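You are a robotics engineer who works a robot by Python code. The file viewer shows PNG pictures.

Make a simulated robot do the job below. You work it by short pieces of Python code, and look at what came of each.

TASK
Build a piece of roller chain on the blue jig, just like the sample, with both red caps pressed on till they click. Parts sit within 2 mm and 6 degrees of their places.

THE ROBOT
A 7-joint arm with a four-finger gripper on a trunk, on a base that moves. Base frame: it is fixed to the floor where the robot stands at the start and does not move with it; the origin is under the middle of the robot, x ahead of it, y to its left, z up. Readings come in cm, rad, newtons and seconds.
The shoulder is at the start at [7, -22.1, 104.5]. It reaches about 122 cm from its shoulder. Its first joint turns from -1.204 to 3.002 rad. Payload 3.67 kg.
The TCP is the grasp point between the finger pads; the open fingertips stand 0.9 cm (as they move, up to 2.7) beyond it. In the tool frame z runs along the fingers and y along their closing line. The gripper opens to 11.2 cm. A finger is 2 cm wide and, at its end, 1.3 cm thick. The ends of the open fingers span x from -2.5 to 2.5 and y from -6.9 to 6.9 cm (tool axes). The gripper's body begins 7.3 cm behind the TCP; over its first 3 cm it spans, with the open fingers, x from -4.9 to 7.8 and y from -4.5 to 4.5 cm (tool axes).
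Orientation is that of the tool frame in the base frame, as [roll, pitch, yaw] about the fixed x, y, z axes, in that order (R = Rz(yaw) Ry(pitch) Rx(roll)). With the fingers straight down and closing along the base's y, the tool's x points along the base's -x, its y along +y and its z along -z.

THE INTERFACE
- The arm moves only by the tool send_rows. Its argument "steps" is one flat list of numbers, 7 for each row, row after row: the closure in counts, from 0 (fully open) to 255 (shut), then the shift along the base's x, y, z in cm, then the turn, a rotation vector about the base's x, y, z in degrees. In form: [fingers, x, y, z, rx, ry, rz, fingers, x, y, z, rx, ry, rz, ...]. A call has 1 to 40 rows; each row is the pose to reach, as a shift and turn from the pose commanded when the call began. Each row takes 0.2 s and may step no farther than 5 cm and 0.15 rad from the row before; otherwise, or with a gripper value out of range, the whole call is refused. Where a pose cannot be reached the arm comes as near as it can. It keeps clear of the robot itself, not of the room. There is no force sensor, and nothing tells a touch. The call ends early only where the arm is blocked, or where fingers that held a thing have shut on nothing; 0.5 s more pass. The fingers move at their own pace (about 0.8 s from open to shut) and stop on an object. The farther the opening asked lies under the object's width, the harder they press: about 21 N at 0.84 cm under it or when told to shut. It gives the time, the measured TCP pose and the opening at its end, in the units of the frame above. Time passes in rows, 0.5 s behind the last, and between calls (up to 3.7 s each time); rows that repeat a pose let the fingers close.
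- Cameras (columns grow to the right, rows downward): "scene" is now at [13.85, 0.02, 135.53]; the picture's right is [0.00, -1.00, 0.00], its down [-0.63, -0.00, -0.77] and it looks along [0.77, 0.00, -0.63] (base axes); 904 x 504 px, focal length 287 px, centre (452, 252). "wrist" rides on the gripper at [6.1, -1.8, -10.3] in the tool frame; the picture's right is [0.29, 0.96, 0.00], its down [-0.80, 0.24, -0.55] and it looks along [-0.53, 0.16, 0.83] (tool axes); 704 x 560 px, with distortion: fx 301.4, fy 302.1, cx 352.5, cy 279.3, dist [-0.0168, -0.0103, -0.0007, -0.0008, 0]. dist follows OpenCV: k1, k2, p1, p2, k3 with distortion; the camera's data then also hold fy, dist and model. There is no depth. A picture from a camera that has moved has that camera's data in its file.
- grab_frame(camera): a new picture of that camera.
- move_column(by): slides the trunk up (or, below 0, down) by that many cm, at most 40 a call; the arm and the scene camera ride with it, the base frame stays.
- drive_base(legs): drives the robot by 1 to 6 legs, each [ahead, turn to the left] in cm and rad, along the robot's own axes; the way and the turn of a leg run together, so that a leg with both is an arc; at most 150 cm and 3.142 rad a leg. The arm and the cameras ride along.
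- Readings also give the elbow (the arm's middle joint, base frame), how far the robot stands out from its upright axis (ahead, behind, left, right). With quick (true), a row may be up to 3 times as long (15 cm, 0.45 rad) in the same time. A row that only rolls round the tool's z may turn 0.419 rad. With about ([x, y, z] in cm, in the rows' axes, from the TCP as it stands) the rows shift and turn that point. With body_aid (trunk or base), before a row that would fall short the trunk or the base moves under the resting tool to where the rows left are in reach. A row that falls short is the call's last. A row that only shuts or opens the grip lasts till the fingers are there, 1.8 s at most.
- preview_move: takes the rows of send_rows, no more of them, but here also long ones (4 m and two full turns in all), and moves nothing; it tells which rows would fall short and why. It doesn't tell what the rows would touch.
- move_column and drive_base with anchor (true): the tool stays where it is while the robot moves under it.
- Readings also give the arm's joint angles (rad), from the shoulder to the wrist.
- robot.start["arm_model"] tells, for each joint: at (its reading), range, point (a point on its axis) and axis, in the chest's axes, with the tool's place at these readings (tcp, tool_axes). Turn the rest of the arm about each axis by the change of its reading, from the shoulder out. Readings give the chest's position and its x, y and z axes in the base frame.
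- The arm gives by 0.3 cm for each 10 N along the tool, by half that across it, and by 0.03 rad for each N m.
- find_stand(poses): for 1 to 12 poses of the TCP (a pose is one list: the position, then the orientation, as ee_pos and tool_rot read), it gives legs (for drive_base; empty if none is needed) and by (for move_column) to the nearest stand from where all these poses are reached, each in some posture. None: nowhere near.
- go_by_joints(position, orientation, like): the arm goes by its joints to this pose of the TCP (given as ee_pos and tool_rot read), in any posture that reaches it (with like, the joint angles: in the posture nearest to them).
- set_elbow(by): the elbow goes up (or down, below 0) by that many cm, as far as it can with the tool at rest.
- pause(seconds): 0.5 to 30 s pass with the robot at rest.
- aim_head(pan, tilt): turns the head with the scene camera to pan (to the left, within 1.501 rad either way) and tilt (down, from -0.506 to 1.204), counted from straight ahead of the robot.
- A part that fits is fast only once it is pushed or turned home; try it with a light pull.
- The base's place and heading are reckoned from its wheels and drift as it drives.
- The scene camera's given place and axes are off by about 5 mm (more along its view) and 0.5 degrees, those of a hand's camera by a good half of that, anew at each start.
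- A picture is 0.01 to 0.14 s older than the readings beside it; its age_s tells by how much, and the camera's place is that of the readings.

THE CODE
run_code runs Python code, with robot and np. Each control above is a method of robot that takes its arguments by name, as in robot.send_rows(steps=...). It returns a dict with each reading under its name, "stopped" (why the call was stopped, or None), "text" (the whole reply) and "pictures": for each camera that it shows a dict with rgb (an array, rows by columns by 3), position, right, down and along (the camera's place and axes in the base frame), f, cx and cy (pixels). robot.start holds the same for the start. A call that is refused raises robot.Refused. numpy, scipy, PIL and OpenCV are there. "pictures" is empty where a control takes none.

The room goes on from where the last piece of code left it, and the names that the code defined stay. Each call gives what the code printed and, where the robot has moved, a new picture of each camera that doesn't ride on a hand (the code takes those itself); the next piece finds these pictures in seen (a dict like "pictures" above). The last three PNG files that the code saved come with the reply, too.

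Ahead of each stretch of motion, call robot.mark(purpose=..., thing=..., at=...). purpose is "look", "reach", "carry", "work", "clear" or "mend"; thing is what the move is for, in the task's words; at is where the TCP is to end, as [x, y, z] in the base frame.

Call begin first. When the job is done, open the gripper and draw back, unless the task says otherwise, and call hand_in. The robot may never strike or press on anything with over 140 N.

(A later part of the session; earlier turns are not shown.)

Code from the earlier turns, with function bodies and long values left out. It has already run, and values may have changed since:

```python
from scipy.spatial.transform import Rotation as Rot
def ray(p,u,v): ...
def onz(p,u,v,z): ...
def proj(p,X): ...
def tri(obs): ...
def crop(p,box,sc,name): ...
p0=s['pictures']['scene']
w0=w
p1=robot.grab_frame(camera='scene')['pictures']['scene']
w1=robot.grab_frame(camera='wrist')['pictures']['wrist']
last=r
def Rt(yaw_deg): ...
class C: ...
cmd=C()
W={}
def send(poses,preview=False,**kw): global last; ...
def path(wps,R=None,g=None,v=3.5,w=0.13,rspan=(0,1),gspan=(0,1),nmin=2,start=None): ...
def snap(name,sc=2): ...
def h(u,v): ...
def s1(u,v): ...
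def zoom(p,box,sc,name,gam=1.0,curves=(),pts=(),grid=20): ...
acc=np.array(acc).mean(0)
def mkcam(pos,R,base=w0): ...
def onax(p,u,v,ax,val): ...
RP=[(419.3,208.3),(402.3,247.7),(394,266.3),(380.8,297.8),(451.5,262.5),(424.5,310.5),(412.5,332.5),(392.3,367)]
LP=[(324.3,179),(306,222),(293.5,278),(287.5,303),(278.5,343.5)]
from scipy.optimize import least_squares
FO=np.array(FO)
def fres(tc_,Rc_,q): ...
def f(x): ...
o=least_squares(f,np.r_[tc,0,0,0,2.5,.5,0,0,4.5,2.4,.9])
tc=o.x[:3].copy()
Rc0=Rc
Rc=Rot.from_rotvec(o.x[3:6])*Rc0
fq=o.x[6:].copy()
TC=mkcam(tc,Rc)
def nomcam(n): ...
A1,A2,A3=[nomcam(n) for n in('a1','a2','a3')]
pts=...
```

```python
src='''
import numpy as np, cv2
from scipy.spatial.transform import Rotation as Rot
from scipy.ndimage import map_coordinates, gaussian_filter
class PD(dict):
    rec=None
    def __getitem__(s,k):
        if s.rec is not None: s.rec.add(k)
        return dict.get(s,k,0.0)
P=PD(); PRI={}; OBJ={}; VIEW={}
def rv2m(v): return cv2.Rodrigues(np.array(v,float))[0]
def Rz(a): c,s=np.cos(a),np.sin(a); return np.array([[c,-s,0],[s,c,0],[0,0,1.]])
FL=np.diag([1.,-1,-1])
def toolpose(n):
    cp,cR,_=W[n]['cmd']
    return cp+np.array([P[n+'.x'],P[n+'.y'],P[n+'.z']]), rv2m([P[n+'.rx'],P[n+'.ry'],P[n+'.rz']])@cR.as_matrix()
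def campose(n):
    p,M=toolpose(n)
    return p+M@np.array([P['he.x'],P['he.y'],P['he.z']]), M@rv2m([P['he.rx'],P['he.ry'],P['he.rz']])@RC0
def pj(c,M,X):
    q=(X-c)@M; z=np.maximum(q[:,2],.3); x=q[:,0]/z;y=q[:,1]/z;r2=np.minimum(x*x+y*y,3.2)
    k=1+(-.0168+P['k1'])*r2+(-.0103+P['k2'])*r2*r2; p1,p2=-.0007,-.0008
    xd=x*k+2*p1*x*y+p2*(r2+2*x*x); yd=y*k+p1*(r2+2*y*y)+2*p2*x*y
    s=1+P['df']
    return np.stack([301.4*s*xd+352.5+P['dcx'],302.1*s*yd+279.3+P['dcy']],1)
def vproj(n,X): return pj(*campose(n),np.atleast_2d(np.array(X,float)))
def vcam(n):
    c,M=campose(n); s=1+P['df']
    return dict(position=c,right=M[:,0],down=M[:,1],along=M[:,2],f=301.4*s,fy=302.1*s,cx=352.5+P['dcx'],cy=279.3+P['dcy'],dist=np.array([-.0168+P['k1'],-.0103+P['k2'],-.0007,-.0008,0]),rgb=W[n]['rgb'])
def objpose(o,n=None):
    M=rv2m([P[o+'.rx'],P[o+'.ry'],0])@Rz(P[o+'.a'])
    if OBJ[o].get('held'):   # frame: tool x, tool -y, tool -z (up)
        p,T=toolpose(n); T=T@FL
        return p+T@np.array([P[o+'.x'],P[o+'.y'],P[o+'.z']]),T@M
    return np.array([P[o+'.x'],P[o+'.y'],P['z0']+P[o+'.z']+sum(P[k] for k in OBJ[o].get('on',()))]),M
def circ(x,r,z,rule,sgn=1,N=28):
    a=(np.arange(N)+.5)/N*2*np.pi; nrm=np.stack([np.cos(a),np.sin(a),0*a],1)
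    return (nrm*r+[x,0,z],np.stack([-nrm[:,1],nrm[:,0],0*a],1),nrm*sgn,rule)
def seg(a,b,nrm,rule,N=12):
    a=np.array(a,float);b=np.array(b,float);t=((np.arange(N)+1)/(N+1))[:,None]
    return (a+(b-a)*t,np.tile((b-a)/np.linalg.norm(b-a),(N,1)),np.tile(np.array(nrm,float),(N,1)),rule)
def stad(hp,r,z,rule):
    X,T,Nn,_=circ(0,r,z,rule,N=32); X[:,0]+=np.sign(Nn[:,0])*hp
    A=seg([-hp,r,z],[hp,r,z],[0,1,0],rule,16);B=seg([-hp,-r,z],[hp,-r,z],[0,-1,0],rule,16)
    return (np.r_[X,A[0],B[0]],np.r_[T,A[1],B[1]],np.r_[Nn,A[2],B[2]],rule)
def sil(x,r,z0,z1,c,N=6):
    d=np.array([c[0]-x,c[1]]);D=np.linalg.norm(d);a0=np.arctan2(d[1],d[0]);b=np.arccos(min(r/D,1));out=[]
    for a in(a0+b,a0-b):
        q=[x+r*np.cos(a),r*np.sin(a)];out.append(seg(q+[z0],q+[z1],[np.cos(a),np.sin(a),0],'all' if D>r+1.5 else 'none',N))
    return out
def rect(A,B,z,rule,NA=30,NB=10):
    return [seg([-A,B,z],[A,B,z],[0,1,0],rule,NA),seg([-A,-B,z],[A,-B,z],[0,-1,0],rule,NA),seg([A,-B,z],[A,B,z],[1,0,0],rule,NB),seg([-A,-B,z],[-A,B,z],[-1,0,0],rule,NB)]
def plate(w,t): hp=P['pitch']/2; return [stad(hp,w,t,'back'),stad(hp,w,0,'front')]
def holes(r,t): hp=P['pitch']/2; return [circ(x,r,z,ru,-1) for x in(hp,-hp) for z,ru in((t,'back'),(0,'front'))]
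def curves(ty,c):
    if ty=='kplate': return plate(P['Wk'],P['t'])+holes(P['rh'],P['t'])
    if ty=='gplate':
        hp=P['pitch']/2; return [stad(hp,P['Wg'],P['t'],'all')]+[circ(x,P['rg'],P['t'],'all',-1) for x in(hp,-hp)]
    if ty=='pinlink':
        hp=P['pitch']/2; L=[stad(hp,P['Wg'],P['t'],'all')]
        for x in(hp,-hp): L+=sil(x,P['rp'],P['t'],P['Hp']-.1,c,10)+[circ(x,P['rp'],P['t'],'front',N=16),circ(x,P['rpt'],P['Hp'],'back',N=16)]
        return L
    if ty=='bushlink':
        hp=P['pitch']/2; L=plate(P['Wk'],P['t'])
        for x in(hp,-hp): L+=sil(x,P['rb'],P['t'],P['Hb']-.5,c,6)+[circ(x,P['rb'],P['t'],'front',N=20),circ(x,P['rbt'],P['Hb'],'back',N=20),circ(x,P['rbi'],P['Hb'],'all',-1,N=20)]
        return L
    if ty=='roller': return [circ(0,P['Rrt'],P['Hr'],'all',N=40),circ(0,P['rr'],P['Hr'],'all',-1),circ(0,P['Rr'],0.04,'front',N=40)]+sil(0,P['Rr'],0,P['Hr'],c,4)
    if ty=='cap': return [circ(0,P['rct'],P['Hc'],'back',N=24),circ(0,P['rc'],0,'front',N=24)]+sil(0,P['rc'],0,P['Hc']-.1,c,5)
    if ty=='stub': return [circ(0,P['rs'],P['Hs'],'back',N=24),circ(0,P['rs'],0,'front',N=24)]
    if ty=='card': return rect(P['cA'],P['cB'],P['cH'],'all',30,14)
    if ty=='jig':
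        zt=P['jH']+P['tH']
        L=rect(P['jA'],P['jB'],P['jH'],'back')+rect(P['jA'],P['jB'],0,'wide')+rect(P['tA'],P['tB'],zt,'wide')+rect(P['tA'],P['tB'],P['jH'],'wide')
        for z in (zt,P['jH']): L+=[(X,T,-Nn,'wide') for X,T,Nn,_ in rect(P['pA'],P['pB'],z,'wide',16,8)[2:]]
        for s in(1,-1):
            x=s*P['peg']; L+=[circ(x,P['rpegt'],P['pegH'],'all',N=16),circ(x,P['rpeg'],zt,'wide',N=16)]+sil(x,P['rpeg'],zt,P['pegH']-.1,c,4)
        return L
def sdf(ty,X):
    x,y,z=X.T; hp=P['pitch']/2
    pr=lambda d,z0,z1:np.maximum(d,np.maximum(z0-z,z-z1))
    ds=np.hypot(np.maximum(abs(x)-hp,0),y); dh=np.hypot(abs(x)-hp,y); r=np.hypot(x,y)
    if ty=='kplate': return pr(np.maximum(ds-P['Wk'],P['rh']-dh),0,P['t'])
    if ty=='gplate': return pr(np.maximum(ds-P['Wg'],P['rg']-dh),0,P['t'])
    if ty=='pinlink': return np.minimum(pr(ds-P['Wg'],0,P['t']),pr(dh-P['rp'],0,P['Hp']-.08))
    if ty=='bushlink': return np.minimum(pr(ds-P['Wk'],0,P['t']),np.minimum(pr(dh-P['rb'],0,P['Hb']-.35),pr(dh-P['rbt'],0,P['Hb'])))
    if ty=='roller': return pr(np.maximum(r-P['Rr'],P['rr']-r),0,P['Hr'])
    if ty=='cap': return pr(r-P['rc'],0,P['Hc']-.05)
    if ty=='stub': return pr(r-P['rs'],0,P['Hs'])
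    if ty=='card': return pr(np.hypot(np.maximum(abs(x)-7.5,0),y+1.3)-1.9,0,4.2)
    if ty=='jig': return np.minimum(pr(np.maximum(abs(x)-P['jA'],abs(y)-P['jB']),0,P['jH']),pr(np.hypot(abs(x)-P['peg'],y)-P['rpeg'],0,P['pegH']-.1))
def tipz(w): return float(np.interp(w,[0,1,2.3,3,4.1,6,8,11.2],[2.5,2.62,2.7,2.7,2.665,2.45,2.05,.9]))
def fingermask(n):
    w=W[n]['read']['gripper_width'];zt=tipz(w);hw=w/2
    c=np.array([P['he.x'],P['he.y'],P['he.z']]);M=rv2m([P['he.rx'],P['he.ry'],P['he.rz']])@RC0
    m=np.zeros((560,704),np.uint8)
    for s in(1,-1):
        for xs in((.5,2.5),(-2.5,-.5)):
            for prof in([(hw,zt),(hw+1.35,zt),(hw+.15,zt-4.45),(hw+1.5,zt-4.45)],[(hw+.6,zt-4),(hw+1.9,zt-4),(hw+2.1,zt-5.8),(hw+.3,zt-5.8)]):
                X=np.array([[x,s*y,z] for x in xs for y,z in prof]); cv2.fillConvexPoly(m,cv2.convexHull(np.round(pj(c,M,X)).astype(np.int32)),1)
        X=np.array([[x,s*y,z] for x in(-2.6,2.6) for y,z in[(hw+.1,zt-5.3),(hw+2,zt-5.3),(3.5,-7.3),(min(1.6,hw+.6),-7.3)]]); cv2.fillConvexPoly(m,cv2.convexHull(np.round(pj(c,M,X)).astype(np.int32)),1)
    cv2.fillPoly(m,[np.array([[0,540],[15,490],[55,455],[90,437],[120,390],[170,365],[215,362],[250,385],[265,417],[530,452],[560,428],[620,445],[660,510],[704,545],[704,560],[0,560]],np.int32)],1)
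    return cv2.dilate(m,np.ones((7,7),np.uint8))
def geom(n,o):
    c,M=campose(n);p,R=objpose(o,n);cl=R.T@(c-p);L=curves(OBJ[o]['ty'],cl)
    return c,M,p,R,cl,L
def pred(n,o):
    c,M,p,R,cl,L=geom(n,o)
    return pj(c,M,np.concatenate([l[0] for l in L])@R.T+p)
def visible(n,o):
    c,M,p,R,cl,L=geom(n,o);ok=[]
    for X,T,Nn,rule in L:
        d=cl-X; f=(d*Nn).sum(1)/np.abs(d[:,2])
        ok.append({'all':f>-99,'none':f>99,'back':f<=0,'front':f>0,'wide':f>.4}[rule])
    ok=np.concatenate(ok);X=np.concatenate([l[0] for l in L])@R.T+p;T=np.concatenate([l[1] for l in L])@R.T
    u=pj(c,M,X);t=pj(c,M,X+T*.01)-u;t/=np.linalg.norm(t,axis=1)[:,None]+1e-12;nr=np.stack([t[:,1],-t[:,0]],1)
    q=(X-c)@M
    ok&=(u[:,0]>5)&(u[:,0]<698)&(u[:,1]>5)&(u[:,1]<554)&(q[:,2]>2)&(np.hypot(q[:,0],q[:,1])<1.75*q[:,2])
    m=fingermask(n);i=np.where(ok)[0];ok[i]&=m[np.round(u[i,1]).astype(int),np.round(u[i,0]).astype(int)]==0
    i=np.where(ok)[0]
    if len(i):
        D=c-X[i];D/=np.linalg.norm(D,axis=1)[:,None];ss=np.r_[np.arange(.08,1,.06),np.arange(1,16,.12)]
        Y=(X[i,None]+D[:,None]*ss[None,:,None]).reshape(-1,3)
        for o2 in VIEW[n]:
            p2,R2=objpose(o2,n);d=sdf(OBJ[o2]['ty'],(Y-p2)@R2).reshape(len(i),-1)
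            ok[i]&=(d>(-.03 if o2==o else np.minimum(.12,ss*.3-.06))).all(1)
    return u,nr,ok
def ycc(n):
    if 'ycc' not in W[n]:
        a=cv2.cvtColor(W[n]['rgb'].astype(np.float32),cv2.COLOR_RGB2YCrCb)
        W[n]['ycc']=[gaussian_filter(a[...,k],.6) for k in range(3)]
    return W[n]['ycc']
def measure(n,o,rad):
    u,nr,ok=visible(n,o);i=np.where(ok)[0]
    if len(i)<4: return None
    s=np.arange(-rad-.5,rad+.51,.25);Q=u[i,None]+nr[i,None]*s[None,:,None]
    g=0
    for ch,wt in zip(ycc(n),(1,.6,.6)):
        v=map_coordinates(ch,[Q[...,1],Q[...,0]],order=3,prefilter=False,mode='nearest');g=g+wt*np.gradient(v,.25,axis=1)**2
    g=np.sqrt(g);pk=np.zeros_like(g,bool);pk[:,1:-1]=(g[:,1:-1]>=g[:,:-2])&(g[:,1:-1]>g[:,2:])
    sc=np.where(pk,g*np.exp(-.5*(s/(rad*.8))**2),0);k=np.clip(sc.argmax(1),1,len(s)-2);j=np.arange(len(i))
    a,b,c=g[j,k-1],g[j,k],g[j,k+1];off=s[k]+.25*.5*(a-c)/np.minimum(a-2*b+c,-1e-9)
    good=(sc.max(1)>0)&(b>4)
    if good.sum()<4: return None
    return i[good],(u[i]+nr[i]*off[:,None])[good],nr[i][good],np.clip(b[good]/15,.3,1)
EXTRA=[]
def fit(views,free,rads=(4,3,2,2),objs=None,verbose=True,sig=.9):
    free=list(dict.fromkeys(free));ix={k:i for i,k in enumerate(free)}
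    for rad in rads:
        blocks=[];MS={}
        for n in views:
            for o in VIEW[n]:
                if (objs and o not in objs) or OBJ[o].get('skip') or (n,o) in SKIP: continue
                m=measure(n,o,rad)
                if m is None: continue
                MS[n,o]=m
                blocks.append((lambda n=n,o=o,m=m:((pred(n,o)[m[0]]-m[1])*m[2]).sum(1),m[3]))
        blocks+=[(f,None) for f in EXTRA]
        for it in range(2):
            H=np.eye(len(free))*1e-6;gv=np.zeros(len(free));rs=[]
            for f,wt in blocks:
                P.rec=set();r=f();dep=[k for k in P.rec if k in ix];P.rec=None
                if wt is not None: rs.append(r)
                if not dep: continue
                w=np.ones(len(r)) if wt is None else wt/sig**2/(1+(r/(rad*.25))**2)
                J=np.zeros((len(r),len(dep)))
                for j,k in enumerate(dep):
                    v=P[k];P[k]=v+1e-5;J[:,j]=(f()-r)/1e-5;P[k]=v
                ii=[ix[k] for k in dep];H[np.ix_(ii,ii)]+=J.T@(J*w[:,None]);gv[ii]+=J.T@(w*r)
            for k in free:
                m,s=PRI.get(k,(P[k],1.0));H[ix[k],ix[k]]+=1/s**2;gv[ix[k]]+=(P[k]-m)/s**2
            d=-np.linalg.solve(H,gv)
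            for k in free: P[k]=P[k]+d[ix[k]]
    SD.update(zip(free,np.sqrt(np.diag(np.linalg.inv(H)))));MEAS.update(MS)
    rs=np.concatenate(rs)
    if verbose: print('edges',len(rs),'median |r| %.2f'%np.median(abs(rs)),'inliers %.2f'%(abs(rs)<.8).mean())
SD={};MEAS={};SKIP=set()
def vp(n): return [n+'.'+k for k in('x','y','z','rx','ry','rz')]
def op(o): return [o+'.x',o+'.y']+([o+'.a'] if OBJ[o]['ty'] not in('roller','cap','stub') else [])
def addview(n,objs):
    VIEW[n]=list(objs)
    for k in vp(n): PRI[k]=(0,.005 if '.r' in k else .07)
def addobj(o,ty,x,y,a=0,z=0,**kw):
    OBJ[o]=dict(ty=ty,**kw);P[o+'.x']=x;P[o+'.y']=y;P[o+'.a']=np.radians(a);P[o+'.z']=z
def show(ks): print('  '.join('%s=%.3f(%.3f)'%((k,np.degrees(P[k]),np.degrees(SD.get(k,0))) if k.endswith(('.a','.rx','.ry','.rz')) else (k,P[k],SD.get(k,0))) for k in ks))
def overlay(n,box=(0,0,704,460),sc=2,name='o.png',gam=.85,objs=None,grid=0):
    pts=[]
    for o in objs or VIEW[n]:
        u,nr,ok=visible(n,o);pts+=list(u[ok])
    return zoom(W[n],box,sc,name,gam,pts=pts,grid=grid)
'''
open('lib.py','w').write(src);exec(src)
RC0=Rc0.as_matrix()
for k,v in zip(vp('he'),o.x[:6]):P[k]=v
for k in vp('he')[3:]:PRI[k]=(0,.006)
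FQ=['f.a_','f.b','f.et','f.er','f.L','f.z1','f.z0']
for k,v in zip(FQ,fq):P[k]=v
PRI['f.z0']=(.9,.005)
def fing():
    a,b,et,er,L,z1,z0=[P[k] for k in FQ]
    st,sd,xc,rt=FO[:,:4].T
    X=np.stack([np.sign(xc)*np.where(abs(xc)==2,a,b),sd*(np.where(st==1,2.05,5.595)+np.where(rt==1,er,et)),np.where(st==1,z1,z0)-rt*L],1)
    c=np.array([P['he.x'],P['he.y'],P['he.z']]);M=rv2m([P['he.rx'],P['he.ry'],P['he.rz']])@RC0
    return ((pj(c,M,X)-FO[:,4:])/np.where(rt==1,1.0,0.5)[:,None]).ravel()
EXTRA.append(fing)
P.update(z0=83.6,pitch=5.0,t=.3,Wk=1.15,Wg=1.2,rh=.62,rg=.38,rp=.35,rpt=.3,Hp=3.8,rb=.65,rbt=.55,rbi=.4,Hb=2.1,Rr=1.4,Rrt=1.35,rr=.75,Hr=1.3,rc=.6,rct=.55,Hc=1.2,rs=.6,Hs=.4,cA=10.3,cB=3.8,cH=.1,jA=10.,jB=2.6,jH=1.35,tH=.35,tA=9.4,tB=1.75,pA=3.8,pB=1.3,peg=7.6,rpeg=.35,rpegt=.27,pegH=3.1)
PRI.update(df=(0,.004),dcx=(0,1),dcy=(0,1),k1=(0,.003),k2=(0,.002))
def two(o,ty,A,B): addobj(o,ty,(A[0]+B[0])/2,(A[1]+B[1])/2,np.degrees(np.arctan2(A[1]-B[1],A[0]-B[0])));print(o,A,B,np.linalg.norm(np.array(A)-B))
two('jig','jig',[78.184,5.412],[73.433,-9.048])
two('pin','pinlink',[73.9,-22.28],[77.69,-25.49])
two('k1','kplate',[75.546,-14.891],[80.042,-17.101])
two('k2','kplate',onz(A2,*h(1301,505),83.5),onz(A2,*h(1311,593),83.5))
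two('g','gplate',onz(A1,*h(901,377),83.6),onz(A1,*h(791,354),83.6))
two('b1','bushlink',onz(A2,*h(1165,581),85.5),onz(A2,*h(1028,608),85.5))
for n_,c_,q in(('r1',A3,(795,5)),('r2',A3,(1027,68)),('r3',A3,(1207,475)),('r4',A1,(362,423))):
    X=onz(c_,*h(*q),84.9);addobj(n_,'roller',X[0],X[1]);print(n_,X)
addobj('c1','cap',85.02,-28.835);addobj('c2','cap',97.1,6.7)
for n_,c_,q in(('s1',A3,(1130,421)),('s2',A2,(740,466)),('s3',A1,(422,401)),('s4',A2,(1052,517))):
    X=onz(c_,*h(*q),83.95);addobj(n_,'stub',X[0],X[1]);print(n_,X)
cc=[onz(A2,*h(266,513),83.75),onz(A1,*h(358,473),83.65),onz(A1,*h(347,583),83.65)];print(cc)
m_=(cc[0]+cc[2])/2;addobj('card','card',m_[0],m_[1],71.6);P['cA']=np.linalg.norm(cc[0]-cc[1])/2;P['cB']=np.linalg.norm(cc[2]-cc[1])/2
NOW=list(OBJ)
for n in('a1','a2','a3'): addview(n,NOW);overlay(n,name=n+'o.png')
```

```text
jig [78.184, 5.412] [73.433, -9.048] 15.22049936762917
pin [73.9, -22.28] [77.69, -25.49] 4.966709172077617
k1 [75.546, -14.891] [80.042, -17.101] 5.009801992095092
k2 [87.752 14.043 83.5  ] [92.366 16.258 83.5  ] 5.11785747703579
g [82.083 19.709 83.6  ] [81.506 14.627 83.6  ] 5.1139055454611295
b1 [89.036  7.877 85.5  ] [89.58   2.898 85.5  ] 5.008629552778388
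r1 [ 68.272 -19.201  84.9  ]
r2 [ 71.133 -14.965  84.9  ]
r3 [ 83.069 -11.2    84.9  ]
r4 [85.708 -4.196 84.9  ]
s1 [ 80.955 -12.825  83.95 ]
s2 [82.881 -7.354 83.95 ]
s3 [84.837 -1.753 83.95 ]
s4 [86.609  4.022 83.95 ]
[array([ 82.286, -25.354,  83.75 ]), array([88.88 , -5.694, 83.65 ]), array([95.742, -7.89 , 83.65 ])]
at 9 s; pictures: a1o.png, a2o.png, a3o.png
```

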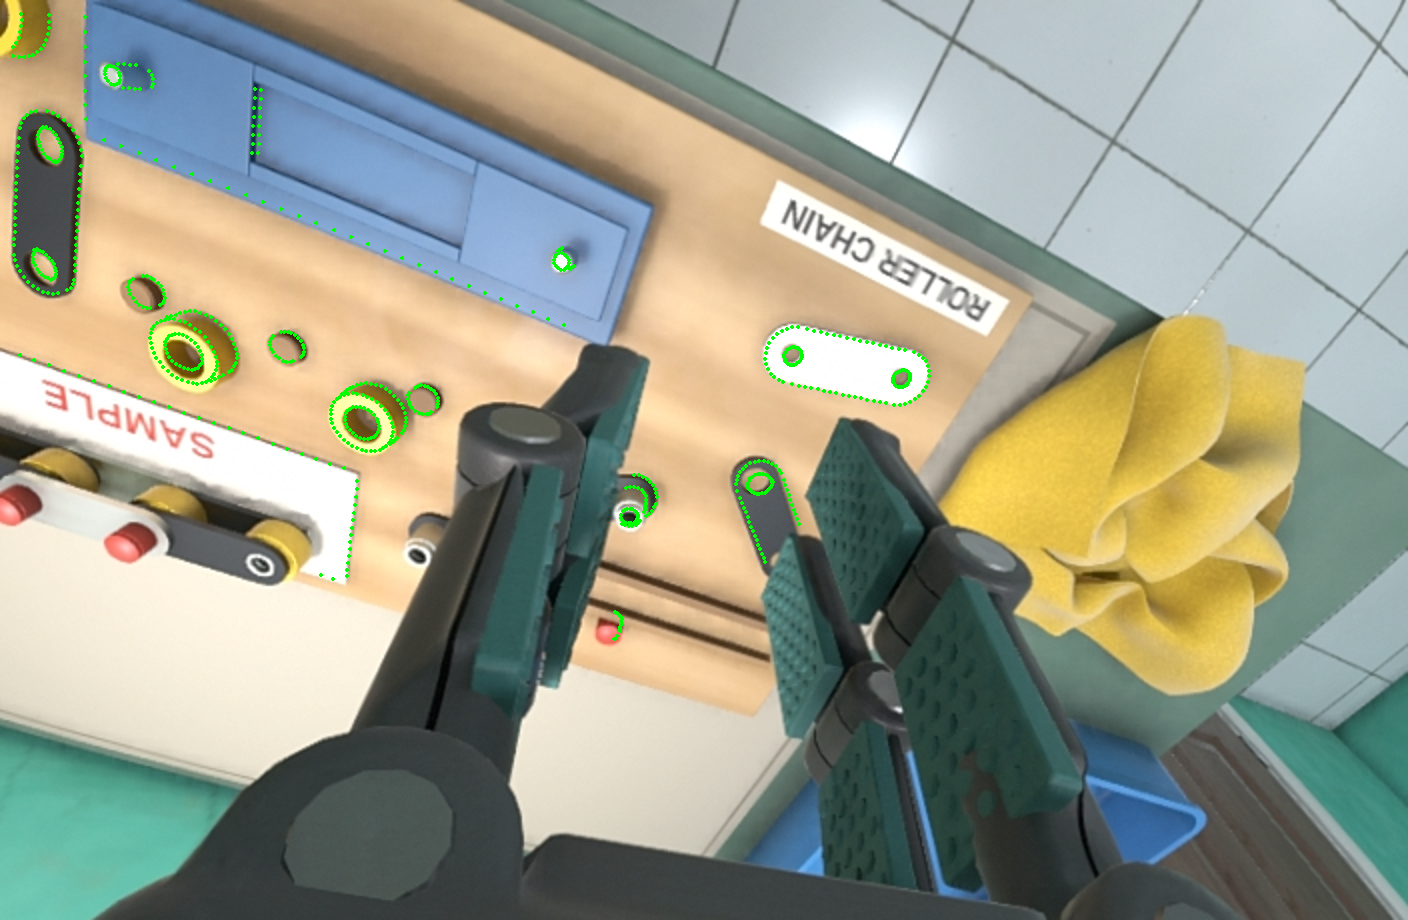

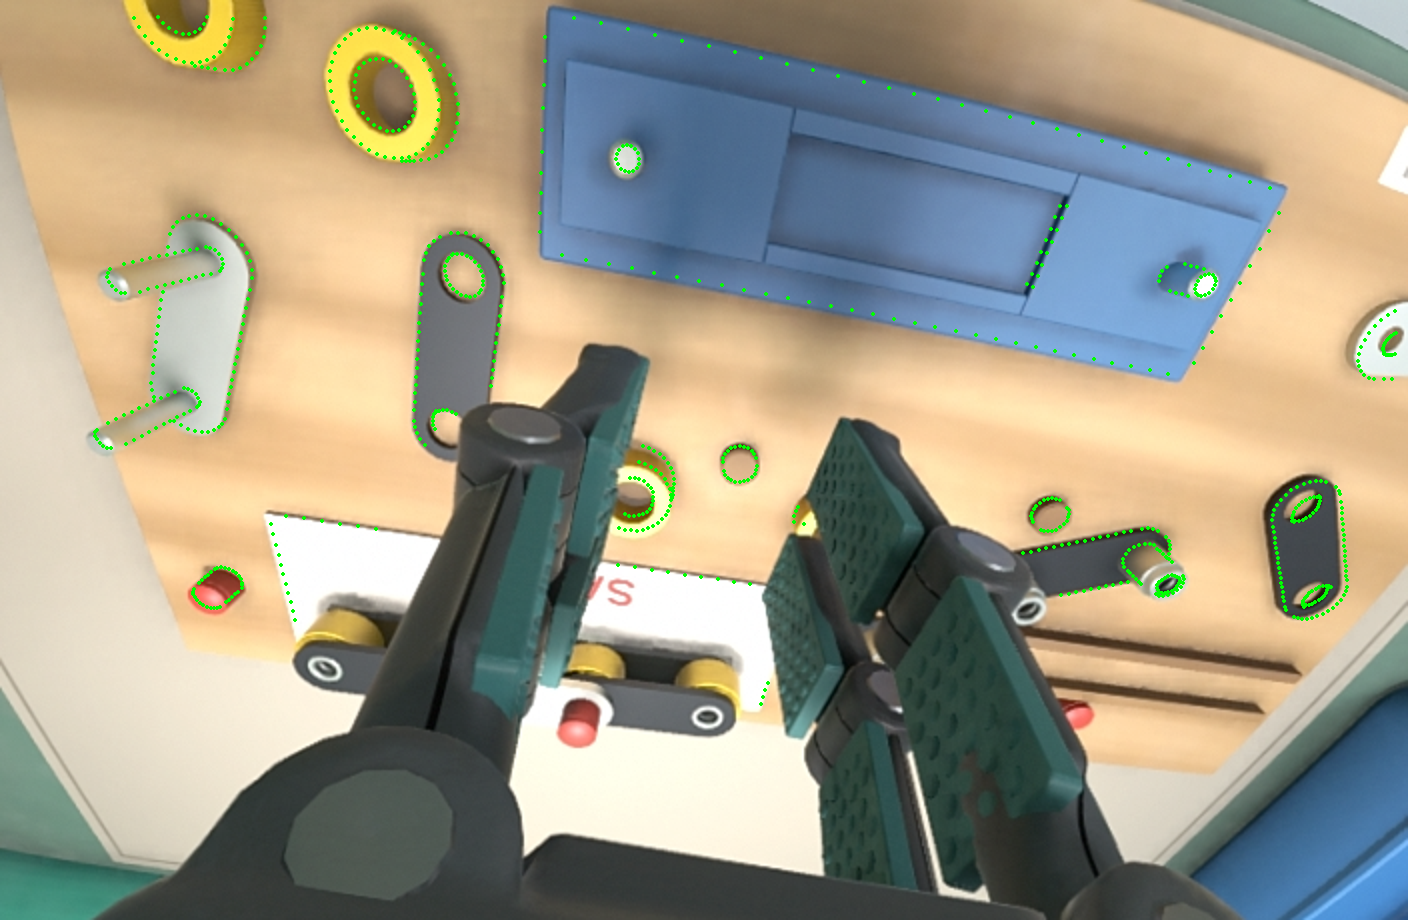

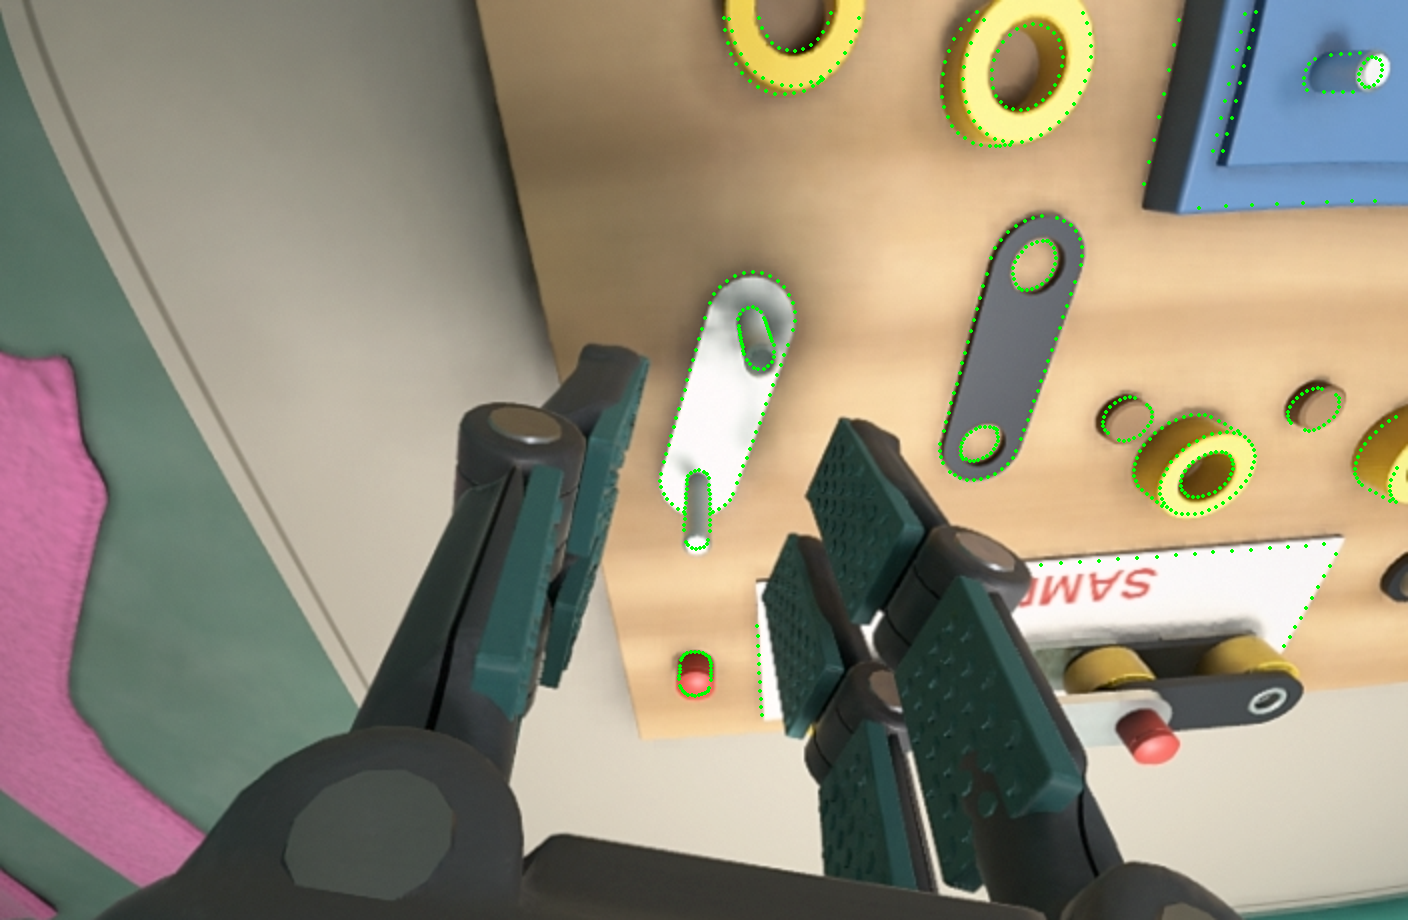

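```python
import time
P.update(jB=2.75,tA=9.25,rh=.68,Hp=3.9)
DIM='pitch t Wk Wg rh rg rp rpt Hp rb rbt rbi Hb Rr Rrt rr Hr rc rct Hc rs Hs cA cB cH jA jB jH tH tA tB pA peg rpeg rpegt pegH'.split()
PRI['cH']=(.08,.05);PRI['tB']=(1.75,.03)
V=['a1','a2','a3']
def allfree(V,intr=False):
    os_=dict.fromkeys(o for n in V for o in VIEW[n])
    return ['z0']+DIM+sum([vp(n) for n in V],[])+sum([op(o)+OBJ[o].get('more',[]) for o in os_],[])+vp('he')+FQ+(['df','dcx','dcy','k1','k2'] if intr else [])
t0=time.time()
fit(V,['z0']+sum([vp(n) for n in V],[])+sum([op(o) for o in NOW],[]),rads=(6,5))
fit(V,allfree(V),rads=(5,4,3,2,2))
print(time.time()-t0)
show(['z0']+DIM)
for n in V+['he']: show(vp(n))
show(FQ)
for o_ in NOW: show(op(o_))
for n in V: overlay(n,name=n+'o.png')
```

```text
edges 2389 median |r| 0.60 inliers 0.62
edges 2360 median |r| 0.13 inliers 0.96
4.681453466415405
z0=83.469(0.089)  pitch=5.044(0.018)  t=0.380(0.015)  Wk=1.191(0.006)  Wg=1.203(0.006)  rh=0.692(0.006)  rg=0.403(0.009)  rp=0.386(0.006)  rpt=0.329(0.022)  Hp=4.060(0.043)  rb=0.804(0.016)  rbt=0.413(0.022)  rbi=0.410(0.014)  Hb=2.285(0.029)  Rr=1.423(0.007)  Rrt=1.412(0.006)  rr=0.839(0.005)  Hr=1.393(0.013)  rc=0.731(0.014)  rct=0.733(0.030)  Hc=1.178(0.048)  rs=0.690(0.008)  Hs=0.596(0.026)  cA=10.451(0.035)  cB=3.592(0.050)  cH=0.245(0.023)  jA=9.928(0.034)  jB=2.771(0.011)  jH=1.514(0.031)  tH=0.340(0.020)  tA=9.256(0.034)  tB=1.750(0.030)  pA=3.847(0.020)  peg=7.575(0.024)  rpeg=0.289(0.011)  rpegt=0.295(0.006)  pegH=3.383(0.023)
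a1.x=-0.001(0.056)  a1.y=-0.044(0.062)  a1.z=-0.075(0.050)  a1.rx=0.220(0.119)  a1.ry=0.198(0.143)  a1.rz=0.122(0.125)
a2.x=0.035(0.042)  a2.y=0.131(0.042)  a2.z=-0.008(0.043)  a2.rx=-0.115(0.105)  a2.ry=0.212(0.130)  a2.rz=0.042(0.124)
a3.x=-0.034(0.055)  a3.y=-0.087(0.061)  a3.z=0.083(0.046)  a3.rx=0.097(0.125)  a3.ry=-0.137(0.143)  a3.rz=-0.098(0.130)
he.x=5.958(0.027)  he.y=-1.934(0.027)  he.z=-9.582(0.042)  he.rx=0.127(0.097)  he.ry=0.047(0.123)  he.rz=-0.018(0.073)
f.a_=2.468(0.011)  f.b=0.509(0.008)  f.et=0.019(0.017)  f.er=0.171(0.015)  f.L=4.423(0.029)  f.z1=2.671(0.024)  f.z0=0.900(0.005)
jig.x=75.791(0.050)  jig.y=-1.768(0.044)  jig.a=71.879(0.129)
pin.x=75.899(0.059)  pin.y=-24.001(0.067)  pin.a=139.597(0.173)
k1.x=77.865(0.054)  k1.y=-15.961(0.050)  k1.a=154.134(0.179)
k2.x=89.810(0.089)  k2.y=14.911(0.081)  k2.a=-155.384(0.265)
g.x=81.620(0.077)  g.y=17.133(0.083)  g.a=83.110(0.259)
b1.x=89.223(0.080)  b1.y=5.422(0.059)  b1.a=94.914(0.600)
r1.x=68.246(0.055)  r1.y=-19.219(0.061)
r2.x=71.103(0.050)  r2.y=-14.936(0.052)
r3.x=83.305(0.060)  r3.y=-11.165(0.046)
r4.x=85.699(0.065)  r4.y=-4.115(0.046)
c1.x=85.267(0.081)  c1.y=-29.014(0.085)
c2.x=97.179(0.129)  c2.y=6.766(0.080)
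s1.x=81.025(0.058)  s1.y=-12.902(0.048)
s2.x=82.882(0.060)  s2.y=-7.236(0.044)
s3.x=84.734(0.068)  s3.y=-1.565(0.053)
s4.x=86.594(0.074)  s4.y=4.115(0.059)
card.x=88.970(0.089)  card.y=-16.555(0.062)  card.a=71.917(0.178)
at 9 s; pictures: a1o.png, a2o.png, a3o.png
```

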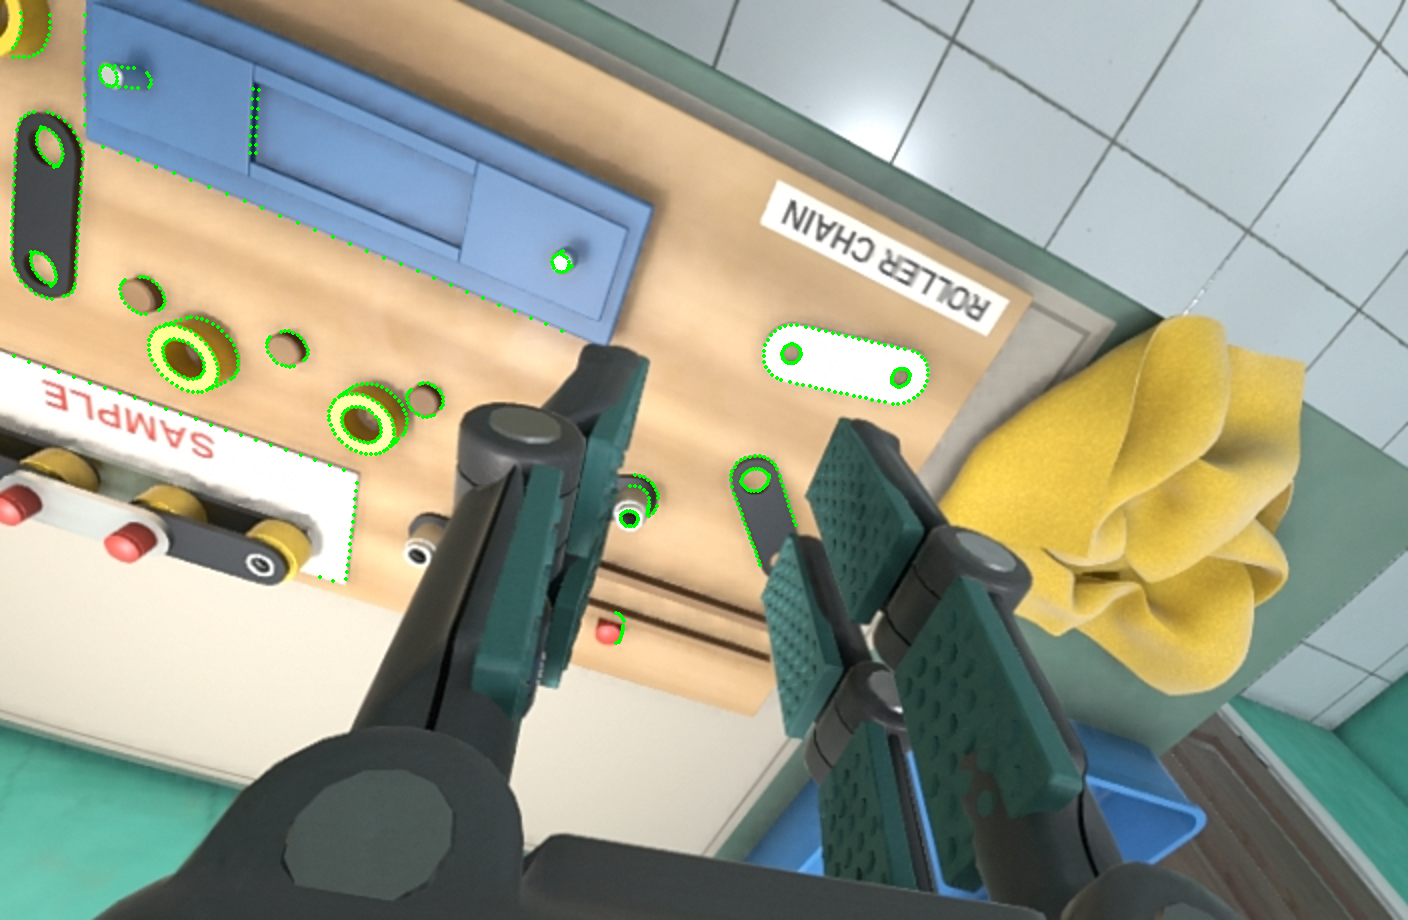

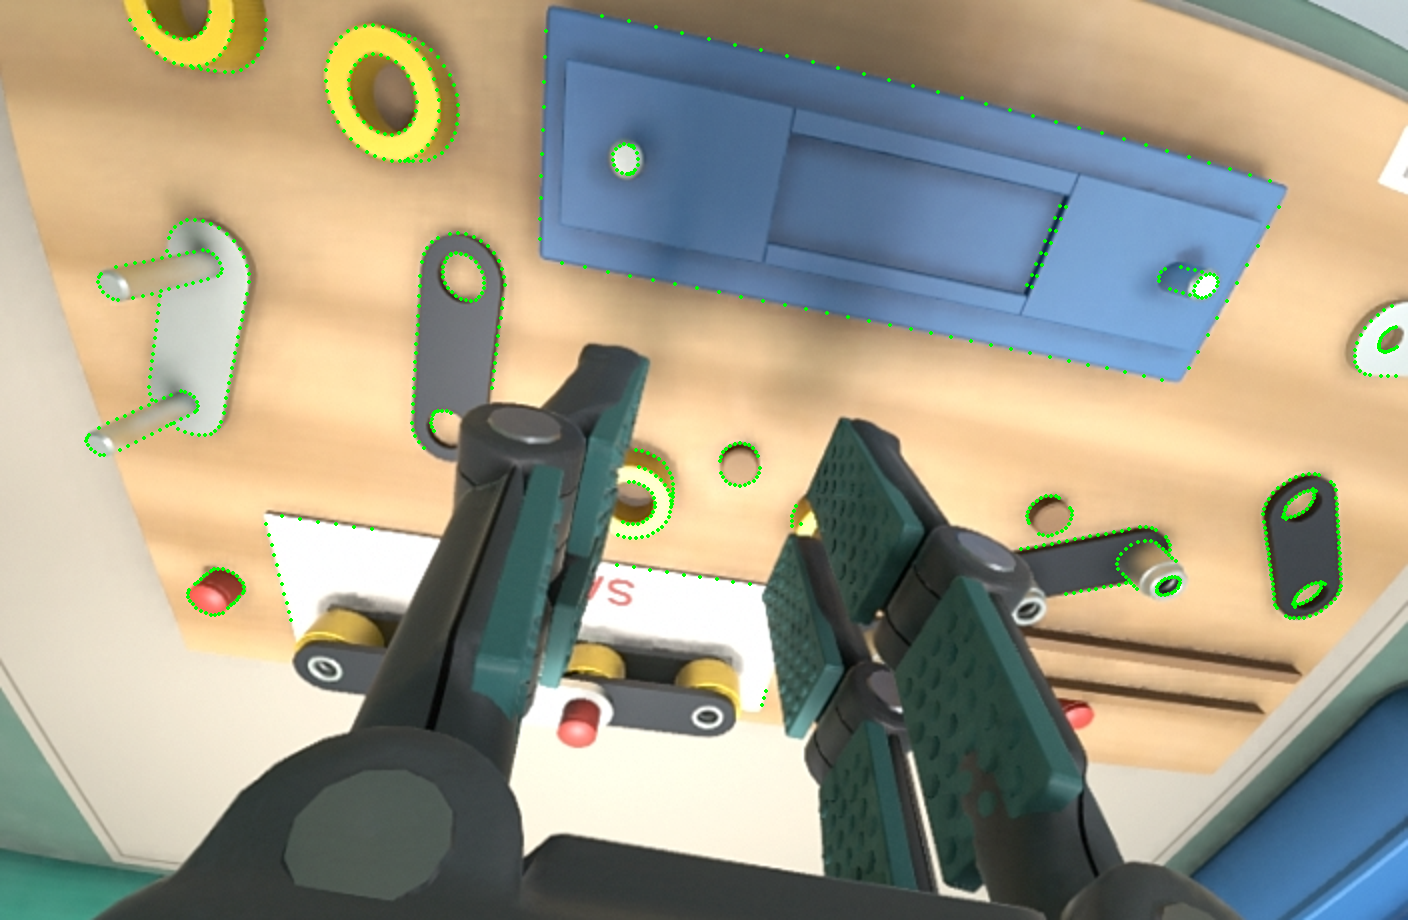

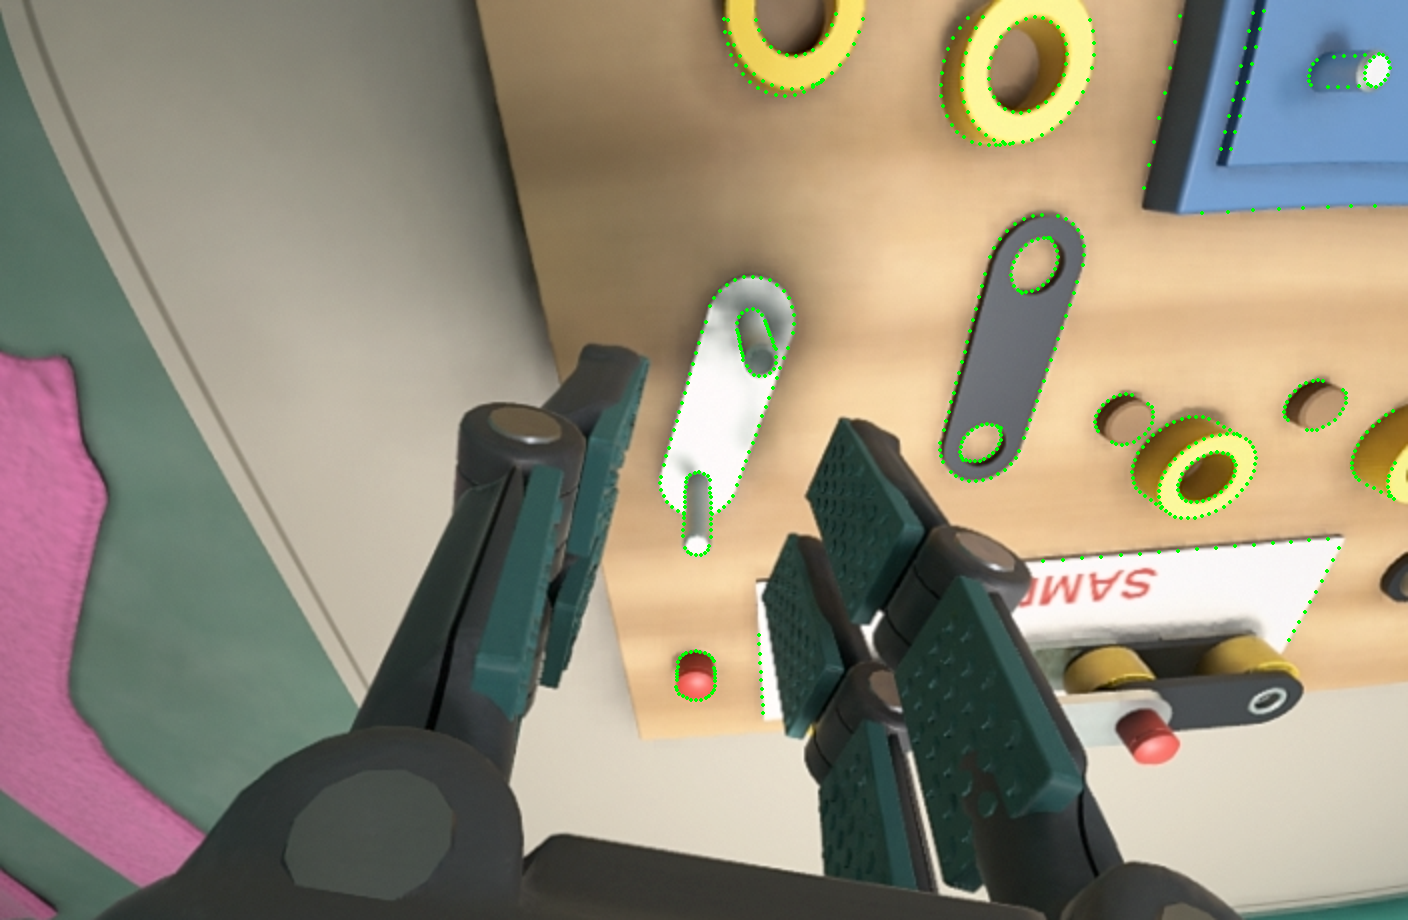

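```python
P['rbt']=.6;PRI['rbt']=(.6,.03)
def snap(name,sc=0,k=3):
    fr=[robot.grab_frame(camera='wrist')['pictures']['wrist'] for i in range(k)]
    p=fr[0];p['rgb']=np.round(np.mean([f['rgb'].astype(float) for f in fr],0)).astype(np.uint8)
    p['cmd']=(cmd.p.copy(),cmd.R,cmd.g);p['read']={k:v for k,v in last.items() if k!='pictures'}
    W[name]=p
    if sc: crop(p,(0,0,704,460),sc,name+'.png')
    return p
def locate(n,excl=()):
    snap(n);addview(n,NOW)
    fit([n],vp(n),rads=(7,5,3,2),objs=[o for o in NOW if not OBJ[o].get('held') and o not in excl]);show(vp(n));V.append(n)
def intool(n,o):
    p,T=toolpose(n);q,R=objpose(o,n);T=T@FL
    print(o,'in tool (x,-y,up):',T.T@(q-p),'rot',Rot.from_matrix(T.T@R).as_euler('xyz',degrees=True))
r=send(path([[75.93,-23.91,87.3]],Rt(139.7),195,v=2.0))
locate('a4');intool('a4','pin');overlay('a4')
```

```text
t 10.0 cmd [ 75.93 -23.91  87.3 ] yaw 139.70 g 195 | ee [75.87, -24.11, 87.44] [179.966  -0.115 139.343] w 2.59 stopped None
edges 505 median |r| 0.18 inliers 0.94
a4.x=-0.080(0.005)  a4.y=0.132(0.005)  a4.z=0.041(0.011)  a4.rx=-0.076(0.049)  a4.ry=0.021(0.052)  a4.rz=-0.295(0.025)
pin in tool (x,-y,up): [-0.18   0.133 -3.873] rot [-0.072 -0.033  0.191]
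at 10 s; pictures: scene, o.png
```

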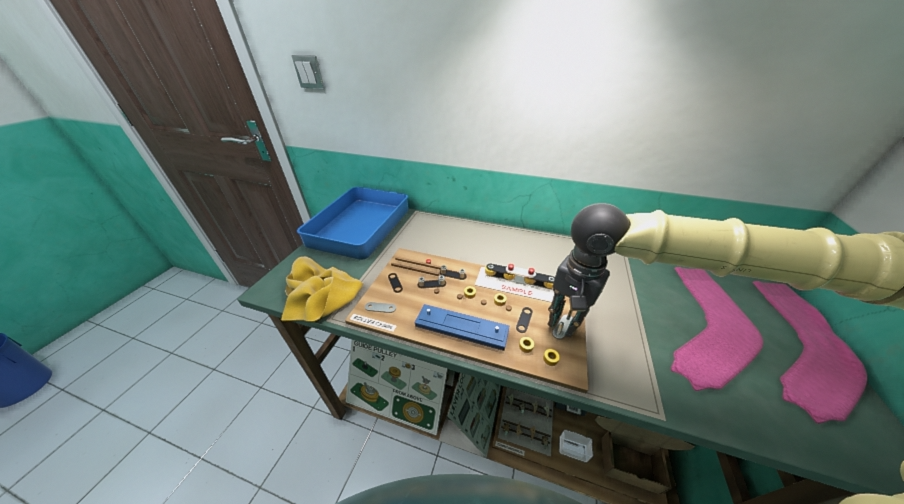

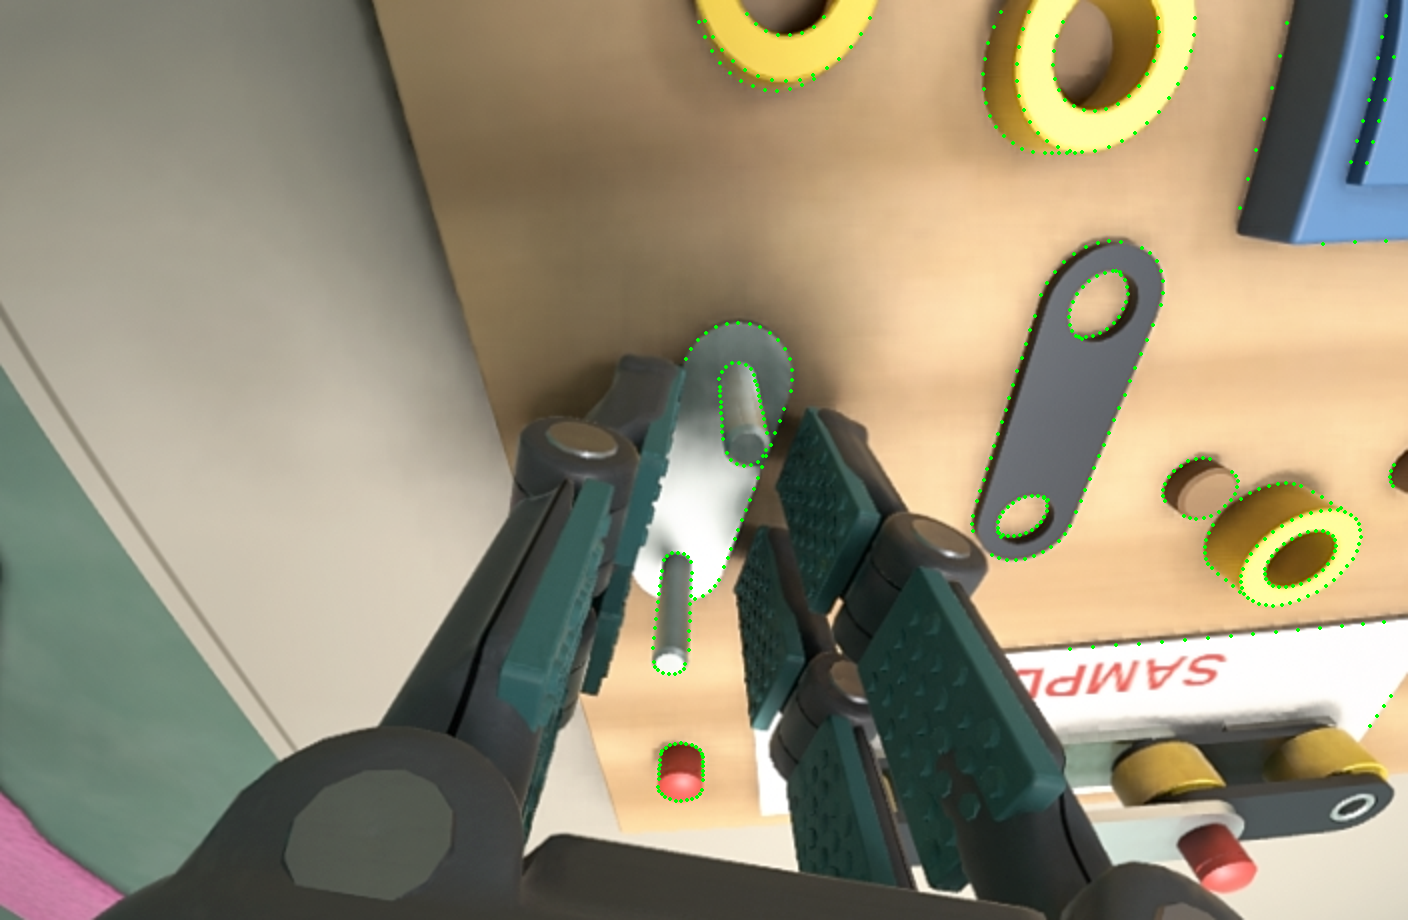

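```python
locate('a4b');intool('a4b','pin');V.remove('a4b')
fit(V,allfree(V),rads=(2,2));
for n in V+['he']: show(vp(n))
show(['z0']+DIM);intool('a4','pin')
am=robot.start['arm_model']
def fk(q):
    R=np.eye(3);t=np.zeros(3)
    for i in range(7):
        Ri=rv2m(np.array(am['axis'][i])/np.linalg.norm(am['axis'][i])*(q[i]-am['at'][i]));pi=np.array(am['point'][i])
        t=t+R@(pi-Ri@pi);R=R@Ri
    return R@np.array(am['tcp'])+t,R@np.array(am['tool_axes']).T
def cmp(n):
    cp,cR,_=W[n]['cmd'];rd=W[n]['read'];p,R=fk(rd['joint angles'])
    print(n,'vis',np.array([P[k] for k in vp(n)[:3]]),np.degrees([P[k] for k in vp(n)[3:]]),'ee',np.array(rd['ee_pos'])-cp,'fk',Rz(-.003)@p+[23.93,-.23,104.57]-cp,np.degrees((Rot.from_matrix(Rz(-.003)@R)*cR.inv()).as_rotvec()),'cam',W[n]['position']-cR.apply([6.1,-1.8,-10.3])-cp)
for n in V: cmp(n)
zoom(W['a4'],(290,150,450,370),5,'a.png',0.55,grid=10)
```

```text
edges 504 median |r| 0.17 inliers 0.94
a4b.x=-0.080(0.005)  a4b.y=0.132(0.005)  a4b.z=0.042(0.011)  a4b.rx=-0.075(0.049)  a4b.ry=0.024(0.052)  a4b.rz=-0.294(0.025)
pin in tool (x,-y,up): [-0.18   0.133 -3.873] rot [-0.072 -0.03   0.19 ]
edges 2865 median |r| 0.13 inliers 0.95
a1.x=-0.008(0.055)  a1.y=-0.032(0.061)  a1.z=-0.073(0.048)  a1.rx=0.229(0.114)  a1.ry=0.199(0.137)  a1.rz=0.211(0.111)
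a2.x=0.054(0.037)  a2.y=0.109(0.038)  a2.z=-0.018(0.037)  a2.rx=-0.118(0.099)  a2.ry=0.206(0.122)  a2.rz=0.126(0.109)
a3.x=-0.001(0.043)  a3.y=-0.148(0.046)  a3.z=0.071(0.039)  a3.rx=0.086(0.116)  a3.ry=-0.151(0.129)  a3.rz=-0.026(0.114)
a4.x=-0.045(0.043)  a4.y=0.071(0.045)  a4.z=0.020(0.041)  a4.rx=-0.082(0.112)  a4.ry=0.016(0.122)  a4.rz=-0.225(0.116)
he.x=5.961(0.026)  he.y=-1.931(0.025)  he.z=-9.578(0.041)  he.rx=0.135(0.092)  he.ry=0.027(0.115)  he.rz=-0.015(0.071)
z0=83.409(0.075)  pitch=5.056(0.016)  t=0.388(0.013)  Wk=1.192(0.006)  Wg=1.205(0.005)  rh=0.695(0.005)  rg=0.404(0.009)  rp=0.387(0.004)  rpt=0.324(0.018)  Hp=4.076(0.035)  rb=0.805(0.016)  rbt=0.588(0.027)  rbi=0.411(0.014)  Hb=2.294(0.030)  Rr=1.427(0.006)  Rrt=1.418(0.005)  rr=0.839(0.004)  Hr=1.399(0.010)  rc=0.733(0.011)  rct=0.731(0.026)  Hc=1.196(0.038)  rs=0.691(0.007)  Hs=0.604(0.023)  cA=10.476(0.031)  cB=3.603(0.042)  cH=0.254(0.021)  jA=9.931(0.029)  jB=2.777(0.010)  jH=1.539(0.027)  tH=0.341(0.015)  tA=9.289(0.030)  tB=1.750(0.030)  pA=3.845(0.018)  peg=7.592(0.021)  rpeg=0.295(0.011)  rpegt=0.296(0.006)  pegH=3.392(0.021)
pin in tool (x,-y,up): [-0.196  0.127 -3.912] rot [-0.072 -0.041  0.171]
a1 vis [-0.008 -0.032 -0.073] [0.229 0.199 0.211] ee [ 0.11 -0.02 -0.11] fk [ 0.046 -0.2    0.007] [0.131 0.263 0.049] cam [ 0.071 -0.238 -0.09 ]
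a2 vis [ 0.054  0.109 -0.018] [-0.118  0.206  0.126] ee [-0.09 -0.11 -0.03] fk [ 0.025 -0.071  0.075] [-0.182  0.243  0.08 ] cam [ 0.169 -0.067  0.03 ]
a3 vis [-0.001 -0.148  0.071] [ 0.086 -0.151 -0.026] ee [ 0.05 -0.35 -0.01] fk [ 0.013 -0.382  0.138] [ 0.111 -0.085 -0.083] cam [ 0.05  -0.322  0.06 ]
a4 vis [-0.045  0.071  0.02 ] [-0.082  0.016 -0.225] ee [-0.06 -0.2   0.14] fk [-0.022 -0.184  0.187] [ 0.021  0.065 -0.293] cam [ 0.006 -0.103 -0.03 ]
at 10 s; pictures: a.png
```

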